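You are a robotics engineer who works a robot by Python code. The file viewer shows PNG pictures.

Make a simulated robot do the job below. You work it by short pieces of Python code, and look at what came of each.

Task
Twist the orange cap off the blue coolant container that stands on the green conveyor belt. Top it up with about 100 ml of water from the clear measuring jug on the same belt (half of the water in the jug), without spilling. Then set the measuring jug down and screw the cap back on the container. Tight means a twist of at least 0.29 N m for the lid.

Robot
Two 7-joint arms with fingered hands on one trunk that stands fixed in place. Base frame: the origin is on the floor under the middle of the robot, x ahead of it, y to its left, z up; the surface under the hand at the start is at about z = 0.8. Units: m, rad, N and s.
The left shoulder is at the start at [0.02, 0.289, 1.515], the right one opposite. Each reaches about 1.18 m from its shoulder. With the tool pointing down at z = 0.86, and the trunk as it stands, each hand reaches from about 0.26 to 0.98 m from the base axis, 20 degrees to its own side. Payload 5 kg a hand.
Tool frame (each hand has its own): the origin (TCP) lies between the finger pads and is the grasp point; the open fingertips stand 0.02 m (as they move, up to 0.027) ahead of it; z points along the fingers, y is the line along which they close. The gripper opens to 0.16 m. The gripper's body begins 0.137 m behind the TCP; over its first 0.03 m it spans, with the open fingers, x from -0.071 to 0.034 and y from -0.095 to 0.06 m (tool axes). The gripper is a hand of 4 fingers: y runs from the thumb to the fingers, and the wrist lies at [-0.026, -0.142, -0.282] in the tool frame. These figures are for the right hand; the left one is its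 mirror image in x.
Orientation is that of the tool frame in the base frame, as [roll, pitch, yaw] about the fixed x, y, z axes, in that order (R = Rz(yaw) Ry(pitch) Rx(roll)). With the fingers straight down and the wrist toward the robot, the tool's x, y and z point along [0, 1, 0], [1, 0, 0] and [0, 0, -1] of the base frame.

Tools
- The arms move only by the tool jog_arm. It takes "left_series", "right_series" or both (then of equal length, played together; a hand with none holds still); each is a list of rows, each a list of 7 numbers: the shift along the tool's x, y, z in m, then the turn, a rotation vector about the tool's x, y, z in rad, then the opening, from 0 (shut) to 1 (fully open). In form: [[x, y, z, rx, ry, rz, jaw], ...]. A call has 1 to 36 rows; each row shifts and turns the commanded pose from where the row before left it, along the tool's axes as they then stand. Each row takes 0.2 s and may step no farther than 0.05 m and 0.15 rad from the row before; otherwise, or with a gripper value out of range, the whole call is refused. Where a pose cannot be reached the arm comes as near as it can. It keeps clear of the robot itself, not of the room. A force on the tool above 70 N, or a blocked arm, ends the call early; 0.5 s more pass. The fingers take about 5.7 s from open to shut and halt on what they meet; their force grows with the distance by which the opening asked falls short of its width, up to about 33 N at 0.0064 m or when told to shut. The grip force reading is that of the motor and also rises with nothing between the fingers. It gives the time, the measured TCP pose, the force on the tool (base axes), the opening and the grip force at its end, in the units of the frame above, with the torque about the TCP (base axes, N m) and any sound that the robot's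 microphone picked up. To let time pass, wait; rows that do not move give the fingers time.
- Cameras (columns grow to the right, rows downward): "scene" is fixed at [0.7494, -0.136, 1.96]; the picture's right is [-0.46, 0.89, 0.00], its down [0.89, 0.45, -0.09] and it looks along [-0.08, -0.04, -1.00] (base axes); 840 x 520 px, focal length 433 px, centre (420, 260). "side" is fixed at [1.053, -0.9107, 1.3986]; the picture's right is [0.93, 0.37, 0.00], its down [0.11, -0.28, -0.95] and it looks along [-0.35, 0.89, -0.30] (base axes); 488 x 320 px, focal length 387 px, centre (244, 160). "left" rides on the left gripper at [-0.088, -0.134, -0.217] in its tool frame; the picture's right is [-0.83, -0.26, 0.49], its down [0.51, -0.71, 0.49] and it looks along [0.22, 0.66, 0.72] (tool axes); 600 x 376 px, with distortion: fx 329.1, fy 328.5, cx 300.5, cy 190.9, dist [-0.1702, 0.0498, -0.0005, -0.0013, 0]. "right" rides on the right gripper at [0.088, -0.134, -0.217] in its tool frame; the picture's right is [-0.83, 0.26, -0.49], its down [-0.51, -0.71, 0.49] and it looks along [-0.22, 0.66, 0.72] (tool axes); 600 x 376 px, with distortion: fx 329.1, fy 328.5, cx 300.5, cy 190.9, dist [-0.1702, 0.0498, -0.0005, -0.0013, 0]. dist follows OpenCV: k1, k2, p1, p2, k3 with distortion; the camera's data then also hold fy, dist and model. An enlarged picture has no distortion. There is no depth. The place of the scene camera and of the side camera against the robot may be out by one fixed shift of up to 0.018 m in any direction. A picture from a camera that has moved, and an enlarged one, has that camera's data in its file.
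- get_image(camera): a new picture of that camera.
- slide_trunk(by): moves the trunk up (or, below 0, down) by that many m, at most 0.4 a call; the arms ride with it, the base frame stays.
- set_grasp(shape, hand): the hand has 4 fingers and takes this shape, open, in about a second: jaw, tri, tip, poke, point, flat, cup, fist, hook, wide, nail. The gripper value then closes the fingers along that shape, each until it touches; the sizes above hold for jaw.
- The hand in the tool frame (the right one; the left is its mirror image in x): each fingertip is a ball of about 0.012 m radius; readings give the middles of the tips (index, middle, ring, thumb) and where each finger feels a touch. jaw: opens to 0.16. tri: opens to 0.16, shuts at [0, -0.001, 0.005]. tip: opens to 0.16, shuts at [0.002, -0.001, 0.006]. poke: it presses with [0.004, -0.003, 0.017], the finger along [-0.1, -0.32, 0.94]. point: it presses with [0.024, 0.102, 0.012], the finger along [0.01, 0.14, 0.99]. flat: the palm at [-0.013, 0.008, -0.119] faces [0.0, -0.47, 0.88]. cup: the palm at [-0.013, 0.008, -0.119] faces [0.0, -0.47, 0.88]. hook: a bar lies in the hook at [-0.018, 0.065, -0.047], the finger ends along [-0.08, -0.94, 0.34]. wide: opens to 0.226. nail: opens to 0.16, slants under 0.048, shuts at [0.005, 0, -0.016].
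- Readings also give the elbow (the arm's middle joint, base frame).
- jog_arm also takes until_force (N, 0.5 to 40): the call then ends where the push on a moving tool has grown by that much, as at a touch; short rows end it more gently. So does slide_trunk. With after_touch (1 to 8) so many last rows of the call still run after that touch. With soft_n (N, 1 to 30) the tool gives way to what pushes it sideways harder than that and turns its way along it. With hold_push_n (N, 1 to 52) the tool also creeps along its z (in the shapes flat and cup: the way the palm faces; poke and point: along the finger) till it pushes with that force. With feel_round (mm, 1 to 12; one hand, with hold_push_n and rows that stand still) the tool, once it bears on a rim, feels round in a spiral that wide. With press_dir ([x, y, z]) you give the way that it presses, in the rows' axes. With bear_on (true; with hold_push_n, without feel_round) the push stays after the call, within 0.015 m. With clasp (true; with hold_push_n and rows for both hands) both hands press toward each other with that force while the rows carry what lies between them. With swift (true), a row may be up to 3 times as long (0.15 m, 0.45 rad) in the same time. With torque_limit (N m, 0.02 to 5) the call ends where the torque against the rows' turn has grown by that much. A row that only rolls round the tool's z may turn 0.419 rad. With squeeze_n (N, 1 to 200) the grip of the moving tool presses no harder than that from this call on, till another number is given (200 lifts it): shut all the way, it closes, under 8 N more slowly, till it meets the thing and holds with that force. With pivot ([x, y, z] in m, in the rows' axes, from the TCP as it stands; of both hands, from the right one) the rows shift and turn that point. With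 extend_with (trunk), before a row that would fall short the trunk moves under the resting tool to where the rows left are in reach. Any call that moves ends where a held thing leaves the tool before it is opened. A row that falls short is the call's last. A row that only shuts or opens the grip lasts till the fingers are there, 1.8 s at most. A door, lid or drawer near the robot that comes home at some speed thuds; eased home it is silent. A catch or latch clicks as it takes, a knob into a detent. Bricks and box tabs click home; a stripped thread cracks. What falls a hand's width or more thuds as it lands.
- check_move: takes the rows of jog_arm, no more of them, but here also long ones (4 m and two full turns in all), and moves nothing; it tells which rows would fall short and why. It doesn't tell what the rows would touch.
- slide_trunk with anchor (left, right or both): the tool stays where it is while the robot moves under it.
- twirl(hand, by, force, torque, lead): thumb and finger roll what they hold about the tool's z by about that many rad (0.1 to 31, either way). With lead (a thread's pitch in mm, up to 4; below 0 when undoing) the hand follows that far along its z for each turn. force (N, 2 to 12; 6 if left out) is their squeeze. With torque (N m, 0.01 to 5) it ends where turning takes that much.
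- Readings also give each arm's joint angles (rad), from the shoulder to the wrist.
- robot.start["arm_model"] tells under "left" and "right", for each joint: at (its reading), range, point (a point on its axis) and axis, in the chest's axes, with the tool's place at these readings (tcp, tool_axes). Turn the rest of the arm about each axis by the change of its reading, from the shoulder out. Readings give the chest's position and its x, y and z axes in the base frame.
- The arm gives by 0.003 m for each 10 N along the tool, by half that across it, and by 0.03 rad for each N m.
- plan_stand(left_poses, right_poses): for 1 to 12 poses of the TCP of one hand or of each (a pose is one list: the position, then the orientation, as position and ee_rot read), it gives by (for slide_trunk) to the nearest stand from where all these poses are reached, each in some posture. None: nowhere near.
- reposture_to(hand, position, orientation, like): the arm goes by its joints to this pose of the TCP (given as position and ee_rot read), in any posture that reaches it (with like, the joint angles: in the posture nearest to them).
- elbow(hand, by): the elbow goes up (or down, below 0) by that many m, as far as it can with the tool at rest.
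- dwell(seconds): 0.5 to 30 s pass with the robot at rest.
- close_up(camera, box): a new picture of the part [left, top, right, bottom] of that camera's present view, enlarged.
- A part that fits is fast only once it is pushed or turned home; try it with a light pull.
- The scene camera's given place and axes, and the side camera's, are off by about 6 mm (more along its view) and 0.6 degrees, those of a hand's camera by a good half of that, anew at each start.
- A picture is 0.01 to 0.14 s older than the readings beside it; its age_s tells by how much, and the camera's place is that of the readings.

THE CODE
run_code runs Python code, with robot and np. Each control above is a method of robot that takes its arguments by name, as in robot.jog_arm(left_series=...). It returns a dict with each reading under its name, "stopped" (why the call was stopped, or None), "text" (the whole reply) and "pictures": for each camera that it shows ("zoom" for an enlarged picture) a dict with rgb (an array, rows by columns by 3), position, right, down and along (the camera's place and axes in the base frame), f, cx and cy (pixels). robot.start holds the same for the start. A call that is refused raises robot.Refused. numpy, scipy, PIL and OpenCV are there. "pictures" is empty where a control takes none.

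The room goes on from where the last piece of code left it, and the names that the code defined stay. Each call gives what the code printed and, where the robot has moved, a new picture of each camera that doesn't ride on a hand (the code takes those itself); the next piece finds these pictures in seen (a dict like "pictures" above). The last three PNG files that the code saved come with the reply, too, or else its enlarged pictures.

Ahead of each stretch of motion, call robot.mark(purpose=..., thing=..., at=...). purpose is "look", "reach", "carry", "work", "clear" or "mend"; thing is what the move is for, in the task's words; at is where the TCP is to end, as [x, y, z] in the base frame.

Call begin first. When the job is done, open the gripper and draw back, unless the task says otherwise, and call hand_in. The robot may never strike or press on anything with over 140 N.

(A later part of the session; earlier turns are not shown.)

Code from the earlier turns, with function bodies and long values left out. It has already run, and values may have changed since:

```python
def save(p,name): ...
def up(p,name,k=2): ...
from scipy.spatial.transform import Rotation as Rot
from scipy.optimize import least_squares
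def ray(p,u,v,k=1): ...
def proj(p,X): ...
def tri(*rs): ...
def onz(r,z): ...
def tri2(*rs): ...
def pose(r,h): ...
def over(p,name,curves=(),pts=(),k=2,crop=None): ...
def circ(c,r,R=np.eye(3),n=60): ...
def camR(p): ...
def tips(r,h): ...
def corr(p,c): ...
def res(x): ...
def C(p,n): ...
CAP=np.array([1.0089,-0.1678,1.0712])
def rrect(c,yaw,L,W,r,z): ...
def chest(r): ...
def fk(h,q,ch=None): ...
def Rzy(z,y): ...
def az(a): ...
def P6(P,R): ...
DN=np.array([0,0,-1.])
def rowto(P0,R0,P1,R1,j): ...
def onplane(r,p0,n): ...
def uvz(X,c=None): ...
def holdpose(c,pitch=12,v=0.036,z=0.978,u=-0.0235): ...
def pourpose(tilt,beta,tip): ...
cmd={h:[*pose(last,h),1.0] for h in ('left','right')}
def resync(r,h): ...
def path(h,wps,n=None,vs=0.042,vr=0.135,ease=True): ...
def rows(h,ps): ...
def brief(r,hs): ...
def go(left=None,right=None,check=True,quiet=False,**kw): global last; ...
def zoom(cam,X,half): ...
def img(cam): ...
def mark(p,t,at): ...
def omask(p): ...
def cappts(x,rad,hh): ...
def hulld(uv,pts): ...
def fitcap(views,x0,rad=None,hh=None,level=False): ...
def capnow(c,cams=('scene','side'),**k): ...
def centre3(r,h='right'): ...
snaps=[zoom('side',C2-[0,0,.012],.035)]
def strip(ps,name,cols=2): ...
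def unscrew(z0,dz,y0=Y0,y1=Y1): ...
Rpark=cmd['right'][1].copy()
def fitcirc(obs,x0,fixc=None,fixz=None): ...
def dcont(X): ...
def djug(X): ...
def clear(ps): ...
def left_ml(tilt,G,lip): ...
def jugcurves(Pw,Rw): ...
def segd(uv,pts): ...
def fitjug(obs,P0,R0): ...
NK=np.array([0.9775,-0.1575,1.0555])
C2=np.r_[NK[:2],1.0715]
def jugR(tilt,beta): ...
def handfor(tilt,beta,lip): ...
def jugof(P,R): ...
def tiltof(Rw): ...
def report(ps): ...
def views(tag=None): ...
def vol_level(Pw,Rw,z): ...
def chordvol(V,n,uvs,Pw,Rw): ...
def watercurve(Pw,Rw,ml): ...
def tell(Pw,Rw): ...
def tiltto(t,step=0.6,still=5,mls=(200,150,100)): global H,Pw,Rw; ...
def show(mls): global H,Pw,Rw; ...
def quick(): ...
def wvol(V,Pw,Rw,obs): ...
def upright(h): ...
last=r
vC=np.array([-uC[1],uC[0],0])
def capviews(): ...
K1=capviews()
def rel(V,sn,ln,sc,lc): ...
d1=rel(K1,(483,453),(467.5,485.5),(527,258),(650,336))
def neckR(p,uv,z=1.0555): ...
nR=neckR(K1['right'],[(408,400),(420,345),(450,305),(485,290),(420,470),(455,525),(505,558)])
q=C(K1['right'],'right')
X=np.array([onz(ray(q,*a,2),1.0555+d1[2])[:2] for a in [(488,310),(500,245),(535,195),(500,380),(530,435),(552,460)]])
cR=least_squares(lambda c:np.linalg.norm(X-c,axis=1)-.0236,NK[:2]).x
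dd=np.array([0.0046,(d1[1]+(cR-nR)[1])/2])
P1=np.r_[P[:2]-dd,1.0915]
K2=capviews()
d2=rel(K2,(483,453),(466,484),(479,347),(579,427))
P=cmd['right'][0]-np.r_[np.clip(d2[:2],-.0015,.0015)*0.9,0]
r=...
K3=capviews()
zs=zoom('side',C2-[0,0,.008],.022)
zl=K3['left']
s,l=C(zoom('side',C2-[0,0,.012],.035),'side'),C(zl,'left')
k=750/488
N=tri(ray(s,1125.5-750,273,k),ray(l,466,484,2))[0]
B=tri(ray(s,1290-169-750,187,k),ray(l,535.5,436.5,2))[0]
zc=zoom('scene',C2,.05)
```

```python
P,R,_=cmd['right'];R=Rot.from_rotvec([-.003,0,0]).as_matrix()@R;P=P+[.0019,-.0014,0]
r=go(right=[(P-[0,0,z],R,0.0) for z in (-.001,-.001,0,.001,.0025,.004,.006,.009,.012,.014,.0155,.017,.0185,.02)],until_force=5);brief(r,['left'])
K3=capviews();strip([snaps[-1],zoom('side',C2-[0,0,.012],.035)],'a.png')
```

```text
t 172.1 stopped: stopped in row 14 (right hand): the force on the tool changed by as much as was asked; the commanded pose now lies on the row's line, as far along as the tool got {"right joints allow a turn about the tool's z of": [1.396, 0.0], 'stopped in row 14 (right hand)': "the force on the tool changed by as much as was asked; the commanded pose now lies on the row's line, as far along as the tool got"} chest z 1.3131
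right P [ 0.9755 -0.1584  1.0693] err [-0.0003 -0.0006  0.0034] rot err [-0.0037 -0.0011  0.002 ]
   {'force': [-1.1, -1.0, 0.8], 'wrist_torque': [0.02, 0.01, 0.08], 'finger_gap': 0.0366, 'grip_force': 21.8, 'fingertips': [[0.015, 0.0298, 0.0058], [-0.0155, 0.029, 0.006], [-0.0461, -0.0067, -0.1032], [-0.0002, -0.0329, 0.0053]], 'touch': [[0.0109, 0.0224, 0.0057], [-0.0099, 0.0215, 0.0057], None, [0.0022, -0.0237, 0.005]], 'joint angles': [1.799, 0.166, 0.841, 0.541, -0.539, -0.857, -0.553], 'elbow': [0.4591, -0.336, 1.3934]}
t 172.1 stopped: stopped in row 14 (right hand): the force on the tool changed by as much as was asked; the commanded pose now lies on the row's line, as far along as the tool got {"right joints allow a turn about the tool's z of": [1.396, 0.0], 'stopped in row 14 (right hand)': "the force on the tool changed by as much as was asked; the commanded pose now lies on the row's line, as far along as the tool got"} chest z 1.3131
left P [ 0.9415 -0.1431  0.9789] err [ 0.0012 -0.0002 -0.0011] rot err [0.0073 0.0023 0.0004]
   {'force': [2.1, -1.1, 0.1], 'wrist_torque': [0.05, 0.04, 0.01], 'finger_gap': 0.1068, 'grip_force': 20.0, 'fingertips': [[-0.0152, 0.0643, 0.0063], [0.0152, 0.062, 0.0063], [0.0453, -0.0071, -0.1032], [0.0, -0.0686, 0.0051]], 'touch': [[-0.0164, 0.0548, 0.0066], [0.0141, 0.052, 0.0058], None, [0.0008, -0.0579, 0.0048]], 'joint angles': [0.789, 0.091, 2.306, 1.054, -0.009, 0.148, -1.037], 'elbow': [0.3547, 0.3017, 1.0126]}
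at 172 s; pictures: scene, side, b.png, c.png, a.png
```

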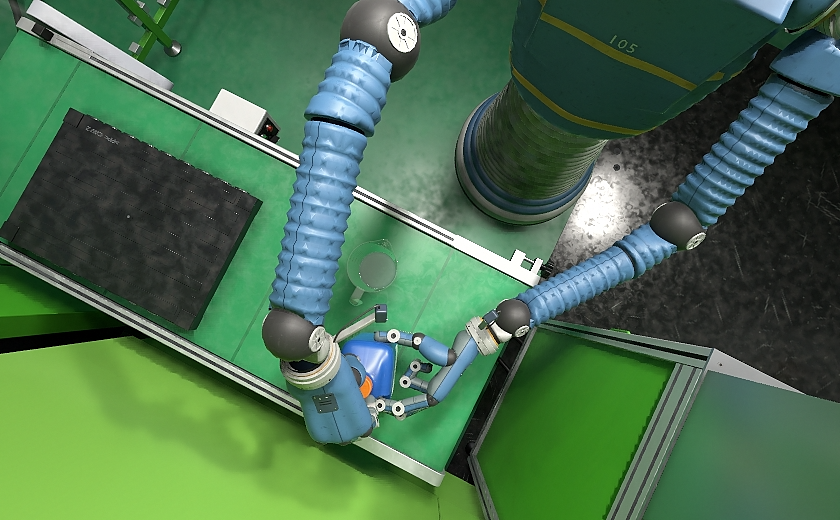

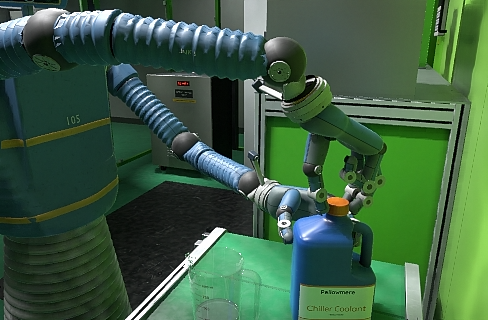

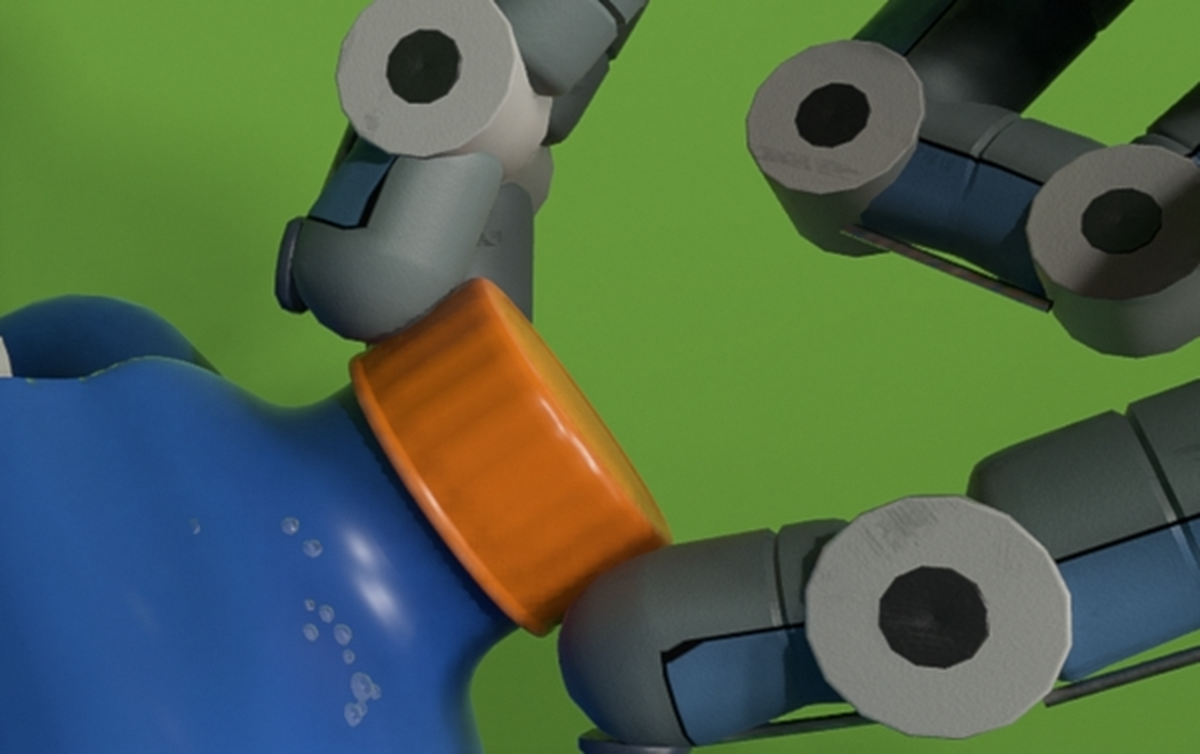

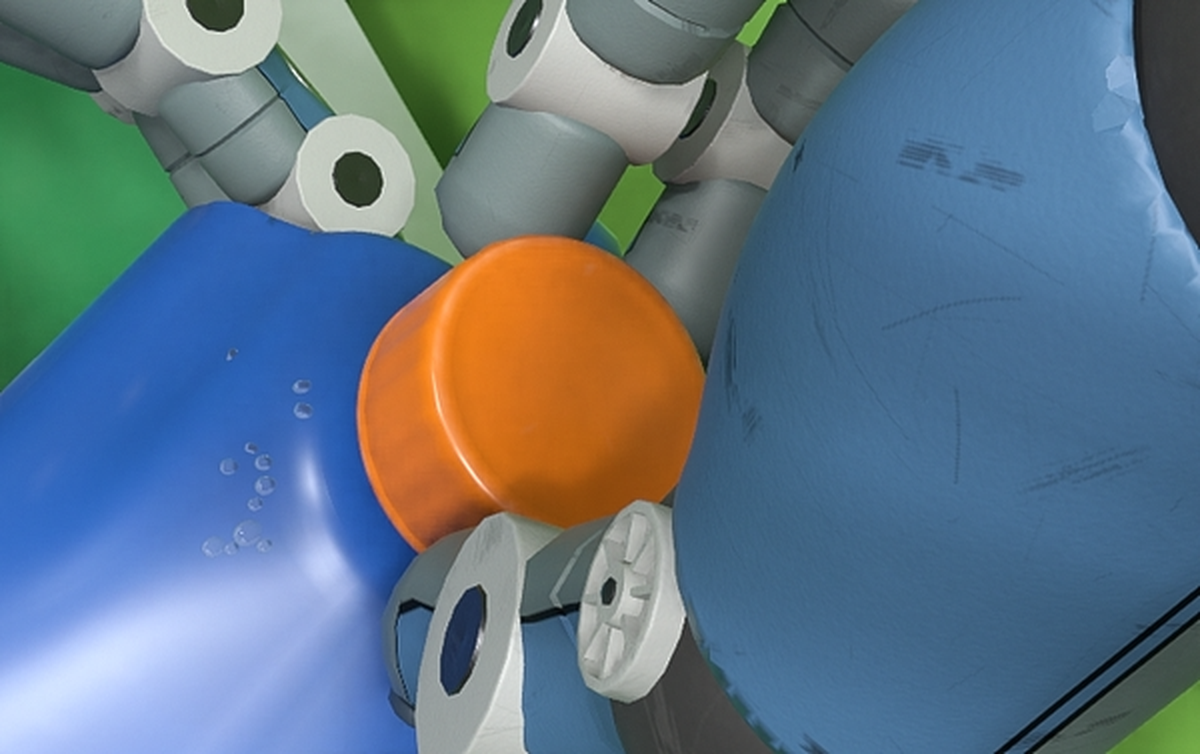

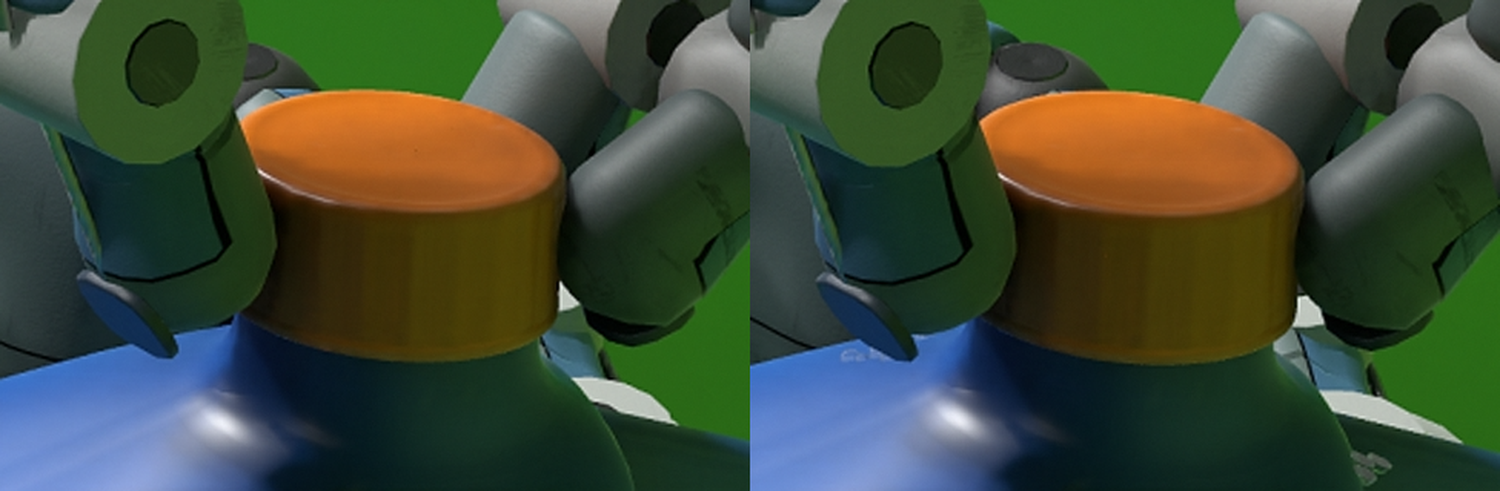

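```python
Pc=np.array([0.9753,-0.1584,1.0693]);Y0,Y1=-42,37
mark('work','orange cap',Pc-[0,0,.003])
S=np.cumsum([.05]+[.1]*9+[.05])
def turncw(z0,dz,lim=0.4,y0=Y1,y1=Y0,S=S):
    P0=np.r_[Pc[:2],z0]
    ps=[(P0-[0,0,dz*(0.45+.55*s)],Rzy(DN,az(y0+(y1-y0)*s)),0.0) for s in S]
    r=go(right=ps+[ps[-1]]*2,torque_limit=lim);print('left',r['left_force'],r.get('left_mean force'),r['left_wrist_torque'],r['left_finger_gap'])
    snaps.append(zoom('side',C2-[0,0,.012],.035));strip(snaps[-2:],'a.png');return r
snaps.append(zoom('side',C2-[0,0,.012],.035))
r=turncw(1.0693,0.002)
```

```text
t 174.9 stopped: None {"right joints allow a turn about the tool's z of": [0.0, -1.396]} chest z 1.3144
right P [ 0.9748 -0.1592  1.0701] err [-0.0005 -0.0008  0.0028] rot err [ 0.0018 -0.001  -0.0098]
   {'force': [-3.3, -0.6, 3.7], 'mean force': [-3.69, 0.25, 4.03], 'wrist_torque': [0.08, 0.04, 0.05], 'finger_gap': 0.0362, 'grip_force': 22.5, 'fingertips': [[0.015, 0.0298, 0.0058], [-0.0157, 0.0277, 0.0059], [-0.0461, -0.0067, -0.1032], [0.0002, -0.0347, 0.0049]], 'touch': [[0.0114, 0.0208, 0.0059], [-0.0101, 0.0207, 0.0058], None, [0.0014, -0.0236, 0.0052]], 'joint angles': [1.904, -0.255, 0.009, 0.559, -0.546, -1.019, 1.22], 'elbow': [0.44, -0.1758, 1.4235]}
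left [2.1, -2.9, 0.5] [1.47, -2.57, 0.02] [0.02, 0.03, -0.05] 0.1068
at 175 s; pictures: scene, side, a.png
```

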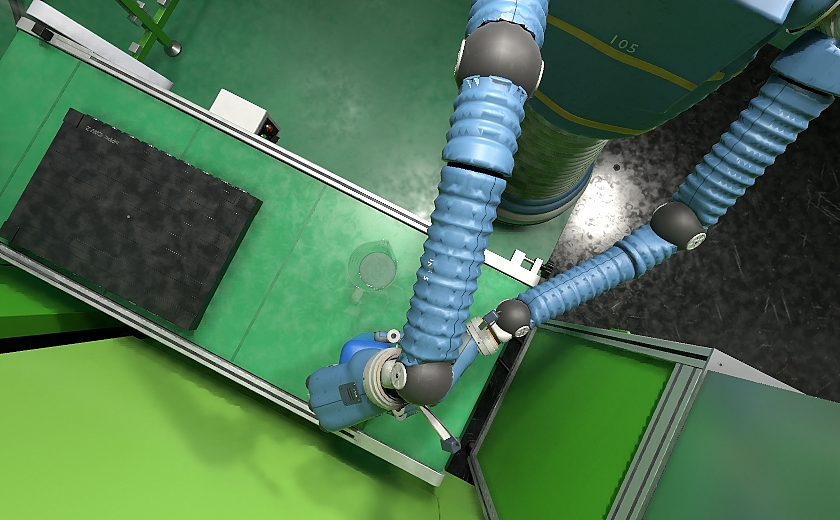

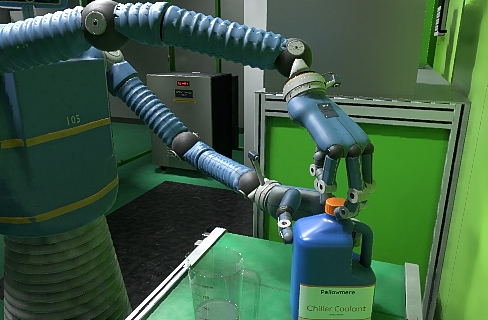

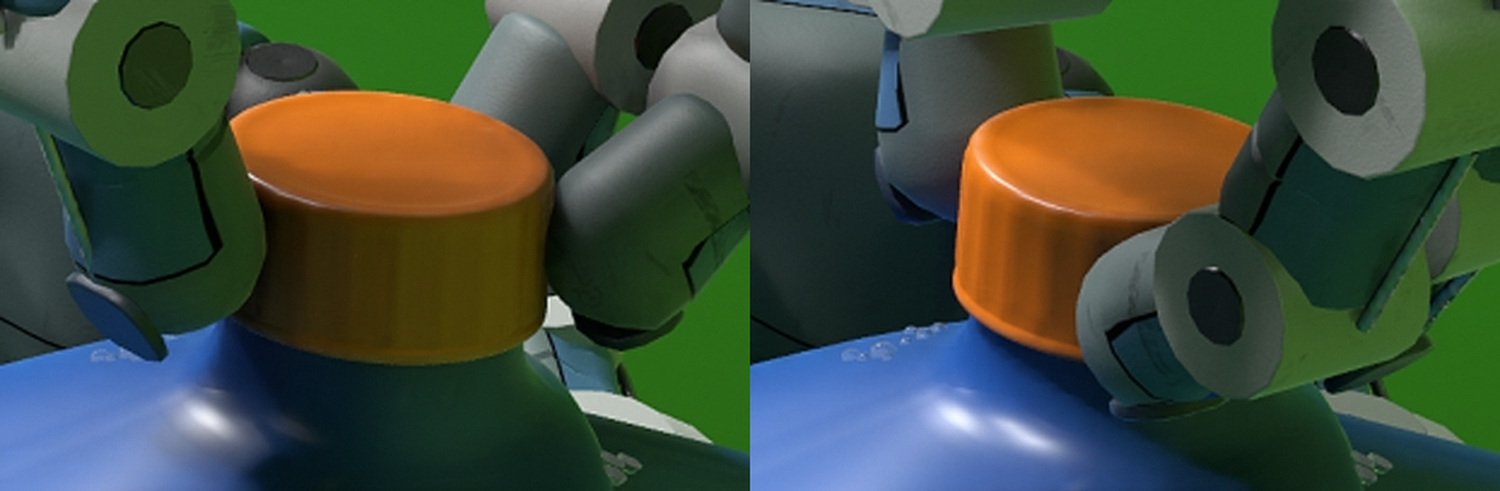

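```python
Pc=Pc+[-.0006,0,0]
def regrip(z0,sq=22,y0=Y1):
    P,R,_=cmd['right'];a0=np.degrees(np.arctan2(R[1,1],R[0,1]));P0=np.r_[Pc[:2],z0]
    ps=[(P,R,0.34)]+[(P,Rzy(DN,az(a0+(y0-a0)*s)),0.34) for s in (.12,.36,.66,.92)]+[(P0,Rzy(DN,az(y0)),0.32)]+[(P0,Rzy(DN,az(y0)),0.0)]*2
    r=go(right=ps,squeeze_n=sq,quiet=True);print('gripped',r['t'],r['right_position'],r['right_grip_force'],r['right_finger_gap'],r['right_force'],centre3(r))
    assert not r['stopped'] and r['right_grip_force']>12
    snaps.append(zoom('side',C2-[0,0,.012],.035))
regrip(1.0673);r=turncw(1.0673,0.0018);strip(snaps[-4:],'a.png')
```

```text
gripped 180.5 [0.9737, -0.1586, 1.0674] 15.3 0.0387 [-0.1, -0.3, -0.7] (array([ 0.9748, -0.1598]), np.float64(0.03348165796601962), array([1.0616, 1.0613, 1.0636]))
t 183.4 stopped: None {"right joints allow a turn about the tool's z of": [0.0, -1.396]} chest z 1.3132
right P [ 0.9742 -0.1568  1.0672] err [-0.0005  0.0016  0.0017] rot err [-0.0002 -0.0047 -0.0118]
   {'force': [-2.5, 1.7, 0.3], 'mean force': [-3.3, 1.4, 0.43], 'wrist_torque': [0.06, 0.06, 0.05], 'finger_gap': 0.0372, 'grip_force': 21.7, 'fingertips': [[0.0147, 0.0294, 0.0059], [-0.0152, 0.0301, 0.0057], [-0.0454, -0.0069, -0.1038], [0.0015, -0.0341, 0.004]], 'touch': [[0.0096, 0.022, 0.0063], [-0.013, 0.0221, 0.0058], None, [0.0014, -0.0225, 0.0039]], 'joint angles': [1.904, -0.264, -0.016, 0.569, -0.524, -1.007, 1.225], 'elbow': [0.4381, -0.1741, 1.4227]}
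left [2.3, -2.6, 0.2] [2.49, -2.64, 0.17] [0.0, 0.05, -0.09] 0.1068
at 184 s; pictures: scene, side, a.png
```

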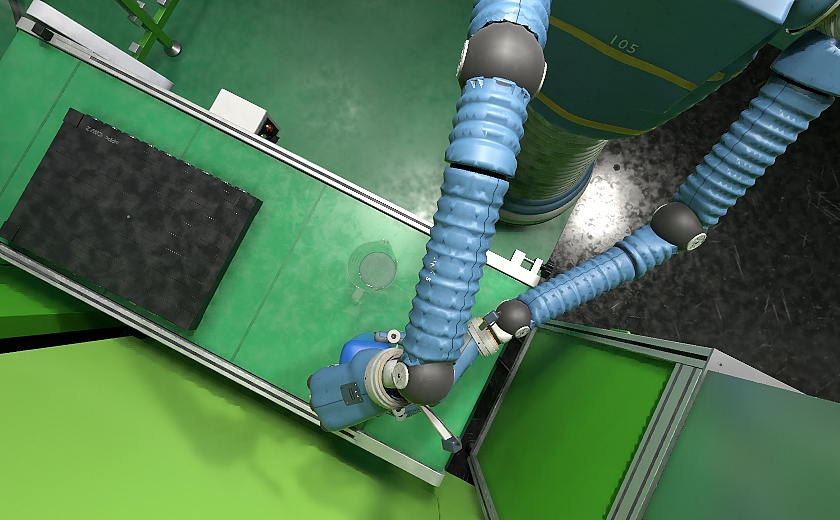

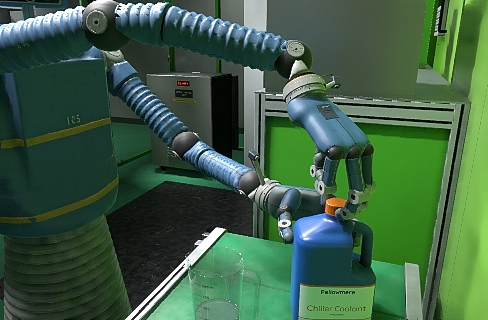

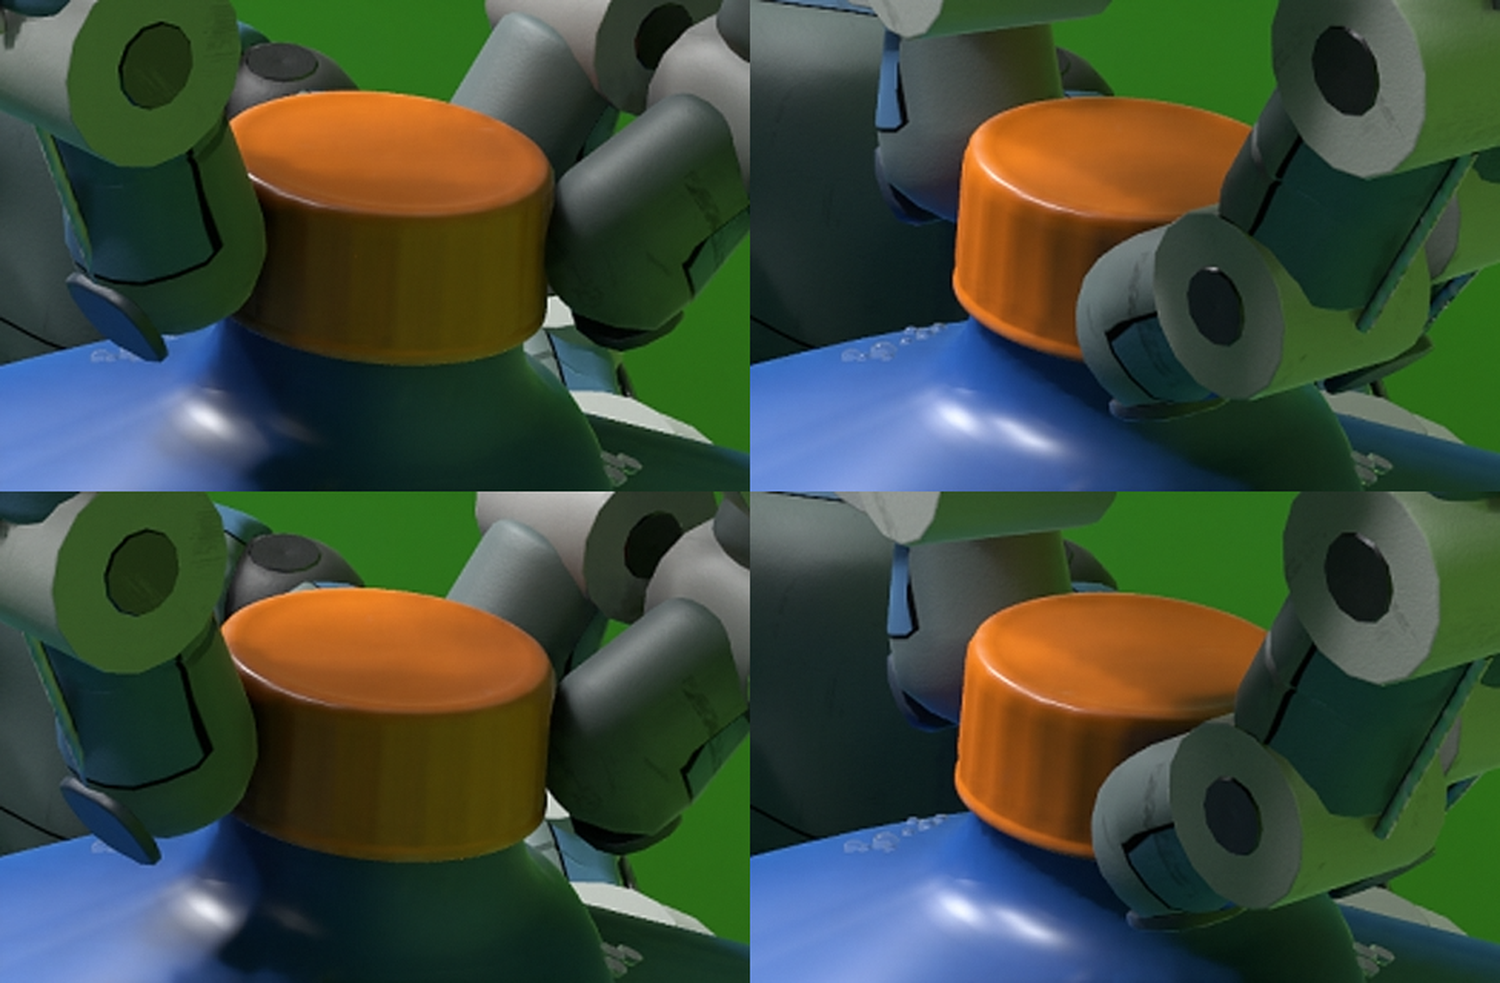

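```python
regrip(1.0665,sq=26);r=turncw(1.0665,0.002);strip(snaps[-4:],'a.png')
```

```text
gripped 188.2 [0.9751, -0.1593, 1.0657] 25.9 0.0386 [1.3, 0.2, -0.2] (array([ 0.9755, -0.1594]), np.float64(0.033343050019119934), array([1.0598, 1.0599, 1.0619]))
t 191.9 stopped: None {"right joints allow a turn about the tool's z of": [0.0, -1.396]} chest z 1.3139
right P [ 0.9743 -0.1575  1.0642] err [-0.0004  0.0009 -0.0003] rot err [ 0.0011  0.0012 -0.0048]
   {'force': [-2.3, 2.2, 1.3], 'mean force': [-1.17, 1.03, 0.52], 'wrist_torque': [0.08, 0.02, 0.06], 'finger_gap': 0.038, 'grip_force': 25.9, 'fingertips': [[0.0145, 0.0301, 0.0053], [-0.0152, 0.0292, 0.0058], [-0.045, -0.0059, -0.1037], [0.0003, -0.034, 0.0033]], 'touch': [[0.0115, 0.0218, 0.006], [-0.012, 0.0203, 0.0062], None, [0.0011, -0.0227, 0.0036]], 'joint angles': [1.906, -0.253, 0.017, 0.572, -0.559, -1.007, 1.223], 'elbow': [0.4388, -0.1768, 1.4237]}
left [3.4, -3.6, -0.2] [2.86, -2.4, -0.06] [-0.03, 0.03, -0.01] 0.1069
at 192 s; pictures: scene, side, a.png
```

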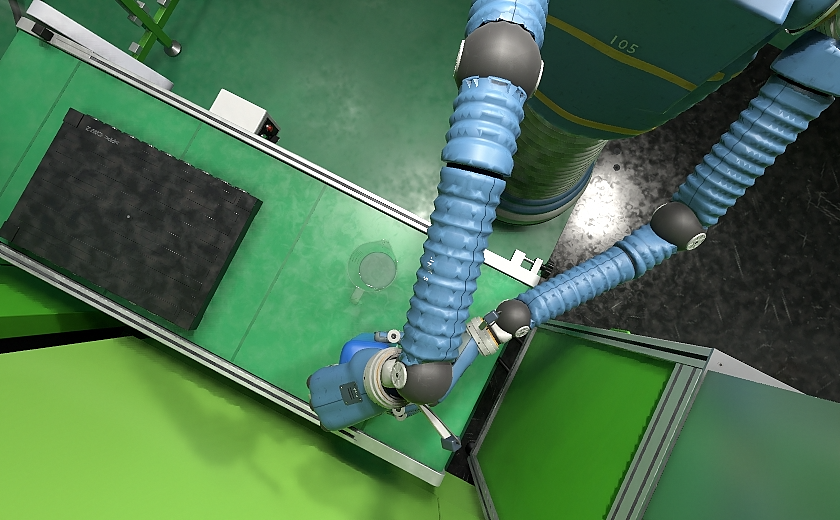

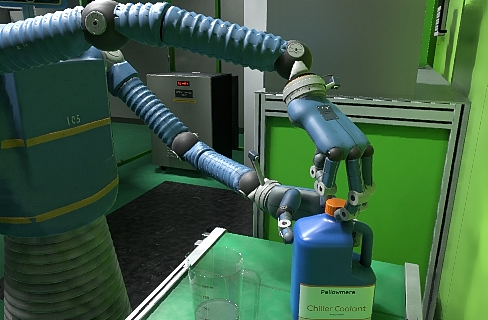

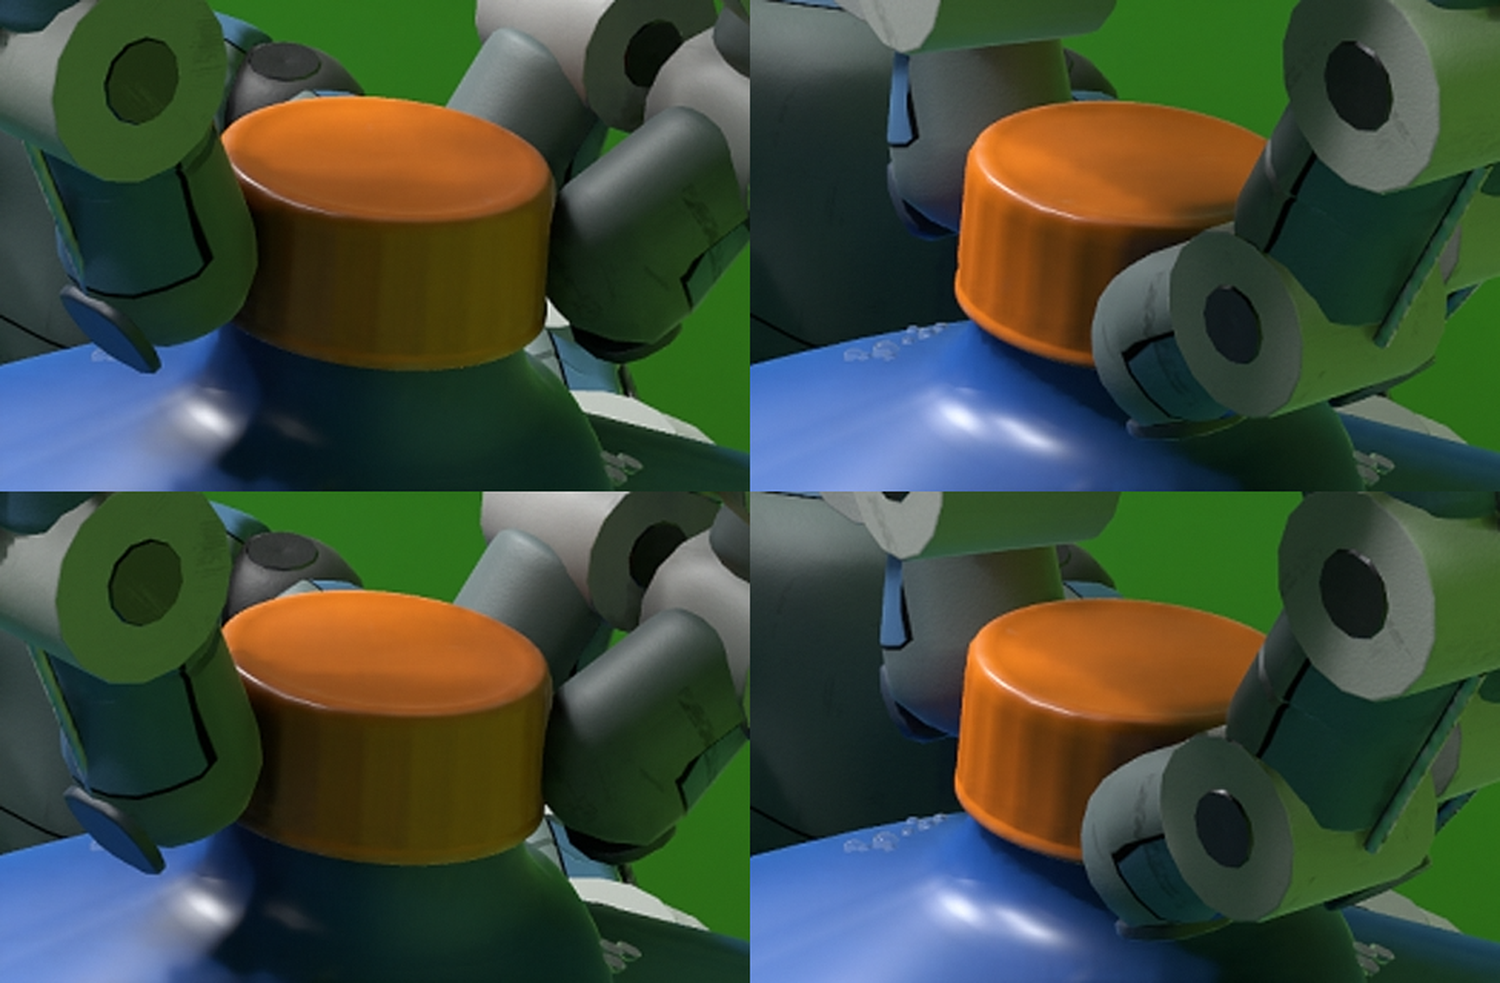

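```python
regrip(1.0665,sq=200);r=turncw(1.0665,0.002,lim=0.45,S=np.linspace(0,1,21)[1:]);strip(snaps[-4:],'a.png')
R=pose(r,'right')[1];print('yaw',np.degrees(np.arctan2(R[1,1],R[0,1])))
```

```text
gripped 197.8 [0.975, -0.1595, 1.0661] 33.1 0.0375 [0.3, 1.4, 0.9] (array([ 0.9754, -0.1587]), np.float64(0.033296073639589245), array([1.0605, 1.0604, 1.061 ]))
t 200.6 stopped: stopped in row 10 (right hand): the torque grew by the amount asked; the commanded pose is now the measured one {"right joints allow a turn about the tool's z of": [0.873, -0.524], 'stopped in row 10 (right hand)': 'the torque grew by the amount asked; the commanded pose is now the measured one'} chest z 1.3135
right P [ 0.9755 -0.1591  1.0666] err [ 0.0008 -0.0007  0.0021] rot err [ 0.0041 -0.0008  0.8072]
   {'force': [-0.4, 1.4, 0.8], 'wrist_torque': [0.02, -0.02, 0.39], 'finger_gap': 0.0365, 'grip_force': 33.1, 'fingertips': [[0.0156, 0.0304, 0.0058], [-0.0152, 0.0302, 0.0057], [-0.0449, -0.0066, -0.1034], [-0.0033, -0.0323, 0.0041]], 'touch': [[0.0101, 0.0222, 0.0062], [-0.0108, 0.0216, 0.0061], None, [-0.0013, -0.0211, 0.0041]], 'joint angles': [2.018, 0.038, 0.377, 0.88, -0.616, -0.562, 0.367], 'elbow': [0.4372, -0.2937, 1.4778]}
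left [2.6, 0.2, 0.4] None [-0.01, -0.01, -0.19] 0.1069
yaw 4.251693124871743
at 201 s; pictures: scene, side, a.png
```

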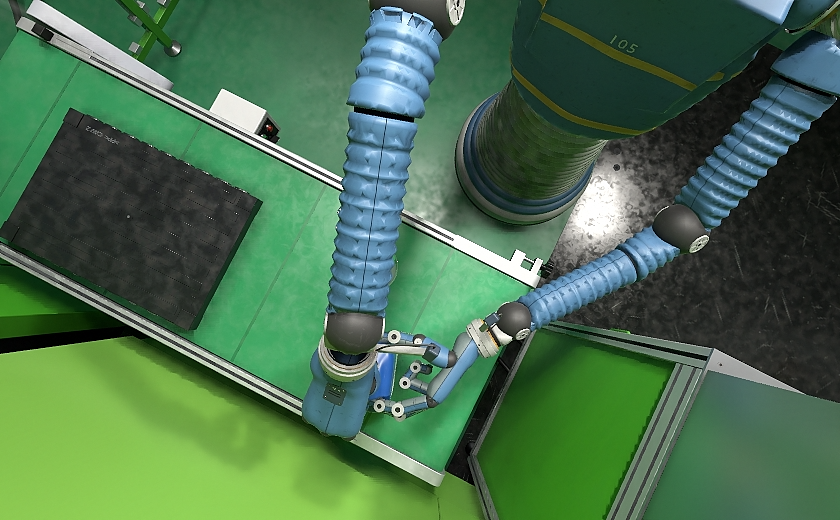

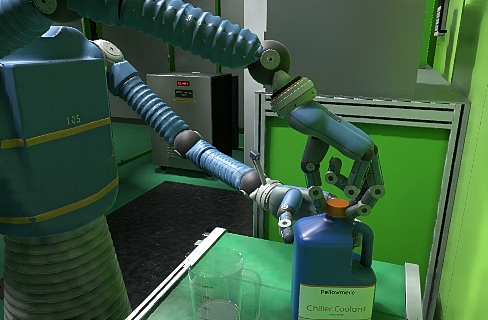

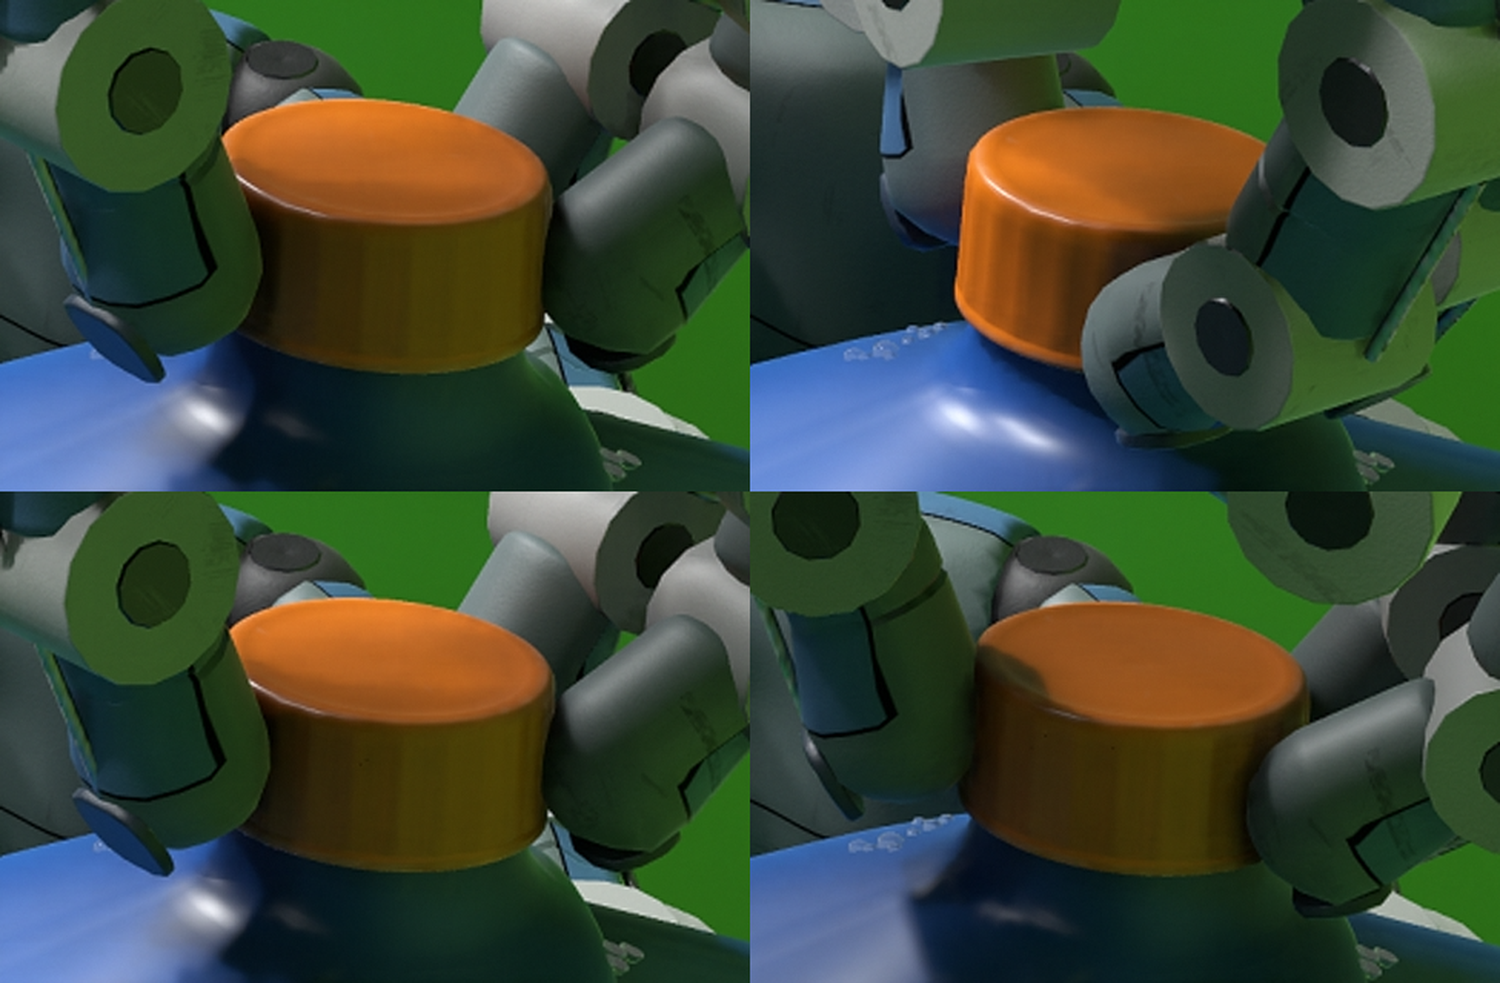

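```python
P,R,_=cmd['right'];PR_END=np.array([0.74,-0.47,1.20])
mark('clear','orange cap',PR_END)
go(right=[(P,R,0.5)],quiet=True)
pr_=path('right',[(P+[0,0,.045],R,0.55),(P+[-.05,-.05,.09],R,0.7),(PR_END,R,1.0)],vs=.035)
resync(last,'left');Pl,Rl,_=cmd['left']
go(right=pr_[:4],left=[(Pl,Rl,0.73)]*4,quiet=True)
pl_=path('left',[(Pl+0.025*vC,Rl,0.76),(Pl+0.06*vC+[0,0,.006],Rl,0.9),(Pl+0.13*vC+[-.10,0,.08],Rl,1.0)],n=len(pr_)-4)
mark('clear','blue coolant container',pl_[-1][0])
r=go(right=pr_[4:],left=pl_)
x=capnow(C2);print('moved by',x[:2]-CAP[:2])
up(zoom('scene',np.array([.89,-.2,.88]),.24),'a.png');up(zoom('side',np.array([.88,-.2,.98]),.15),'b.png');up(img('left'),'c.png')
```

```text
t 208.7 stopped: None {"left joints allow a turn about the tool's z of": [3.142, -6.283], "right joints allow a turn about the tool's z of": [2.618, -1.745]} chest z 1.3138
left P [ 0.794  -0.0221  1.0614] err [-0.0024 -0.002   0.0014] rot err [ 0.0006 -0.0016  0.0019]
   {'force': [0.3, 0.2, 0.3], 'wrist_torque': [0.02, -0.02, 0.0], 'finger_gap': 0.155, 'grip_force': 0.1, 'fingertips': [[-0.0148, 0.0886, 0.0071], [0.0145, 0.0921, 0.0063], [0.045, -0.0108, -0.0873], [0.0009, -0.0936, 0.0034]], 'joint angles': [0.611, 0.515, 2.309, 1.791, 0.07, 0.449, -0.942], 'elbow': [0.2688, 0.4906, 1.0007]}
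right P [ 0.7356 -0.4678  1.1987] err [-0.0044  0.0022 -0.0013] rot err [-0.0019 -0.0013 -0.009 ]
   {'force': [-1.2, 0.4, -0.2], 'wrist_torque': [0.02, 0.03, 0.03], 'finger_gap': 0.1522, 'grip_force': 0.2, 'fingertips': [[0.0158, 0.0912, 0.006], [-0.0143, 0.0919, 0.0064], [-0.0458, -0.011, -0.0864], [0.0002, -0.0936, 0.0033]], 'joint angles': [2.726, 0.597, 0.091, 1.677, -0.766, -0.473, 0.168], 'elbow': [0.2021, -0.5392, 1.6407]}
cap [ 0.9777 -0.1572  1.0716 -0.0089 -0.0091  0.0235  0.0214] 0.63
moved by [-0.0312  0.0106]
at 211 s; pictures: scene, side, a.png, b.png, c.png
```

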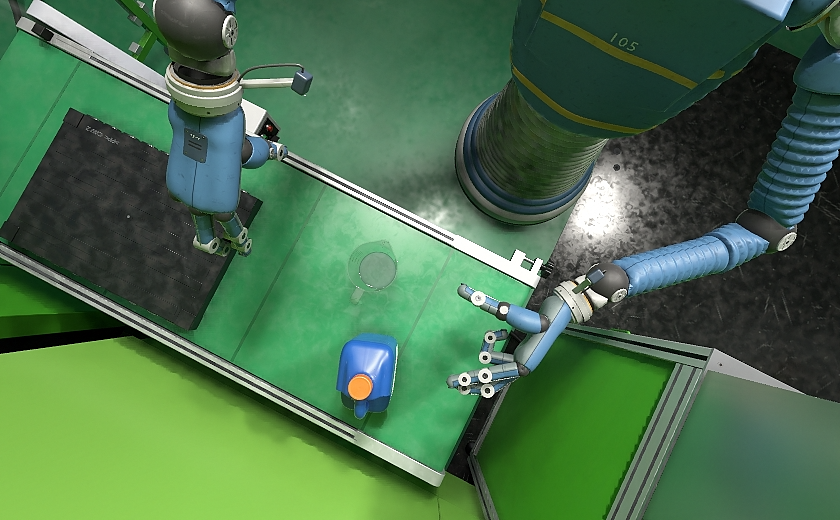

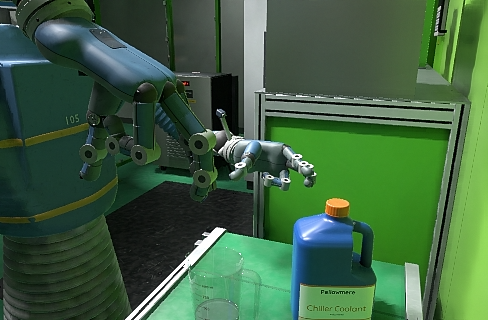

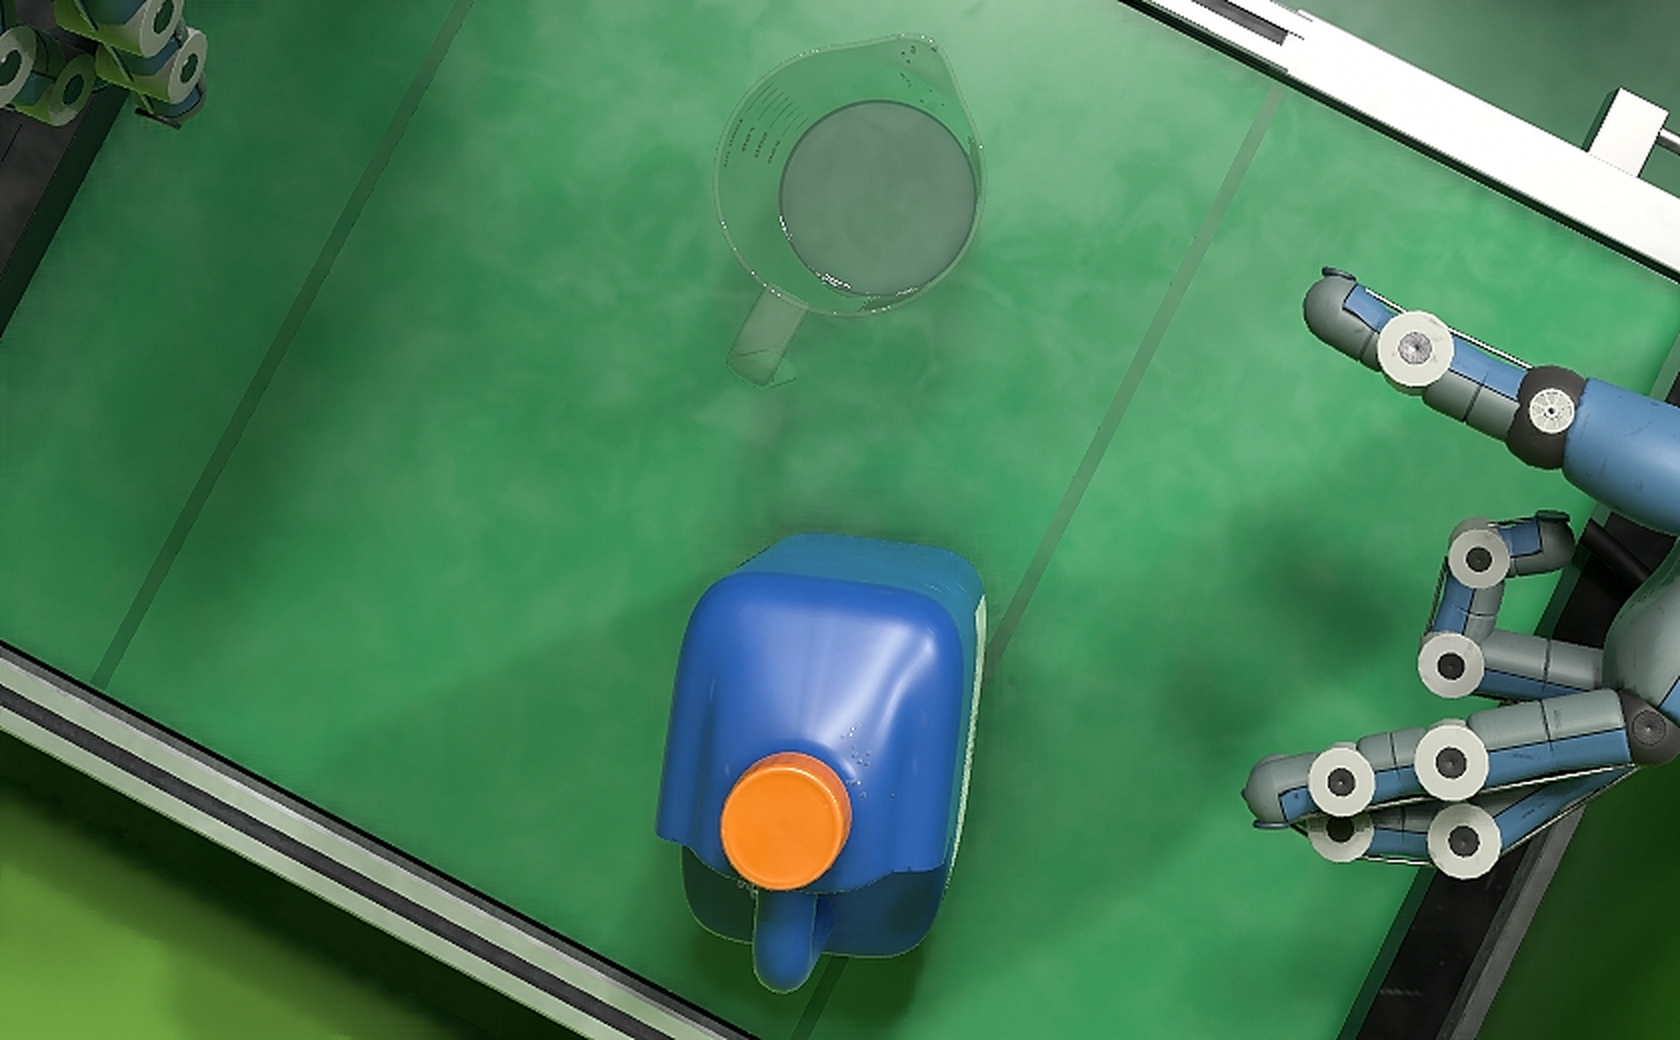

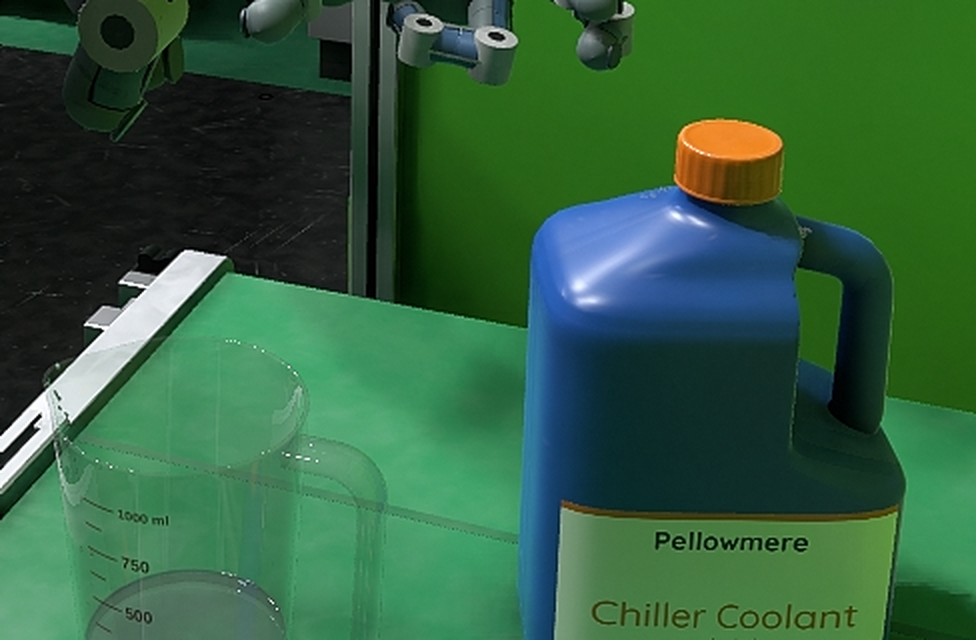

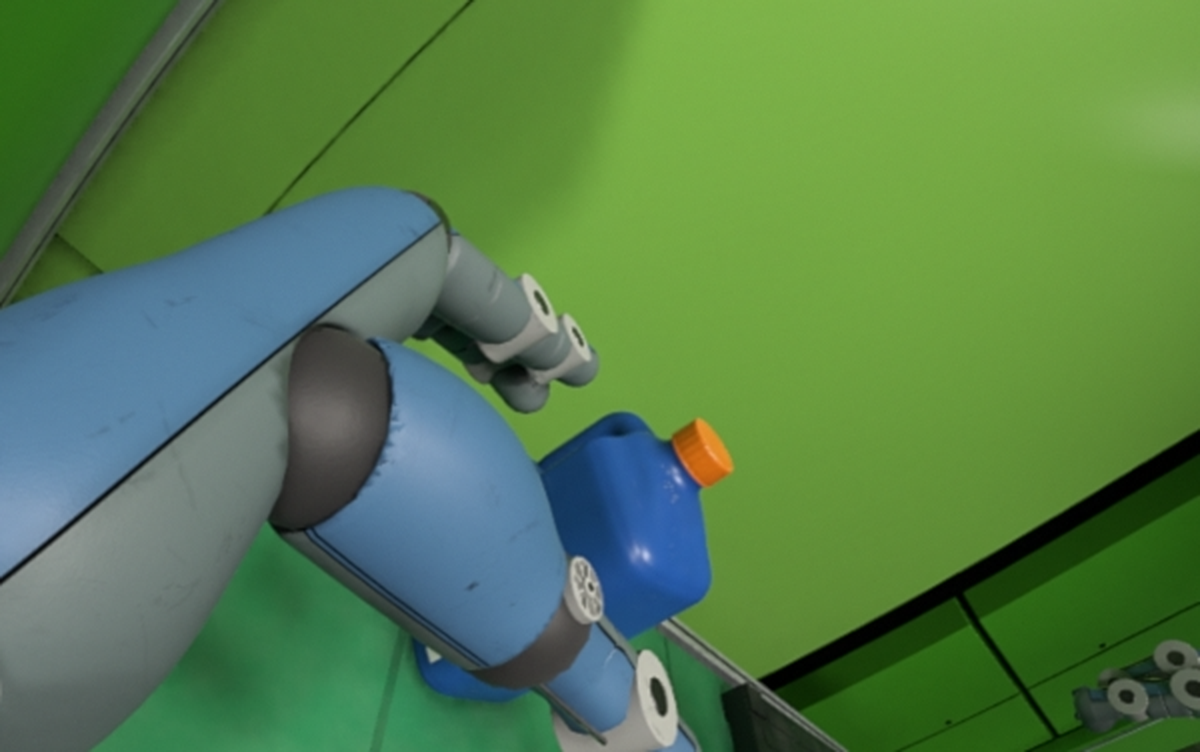

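Request:
hand_in()

```text
Handed in.
```

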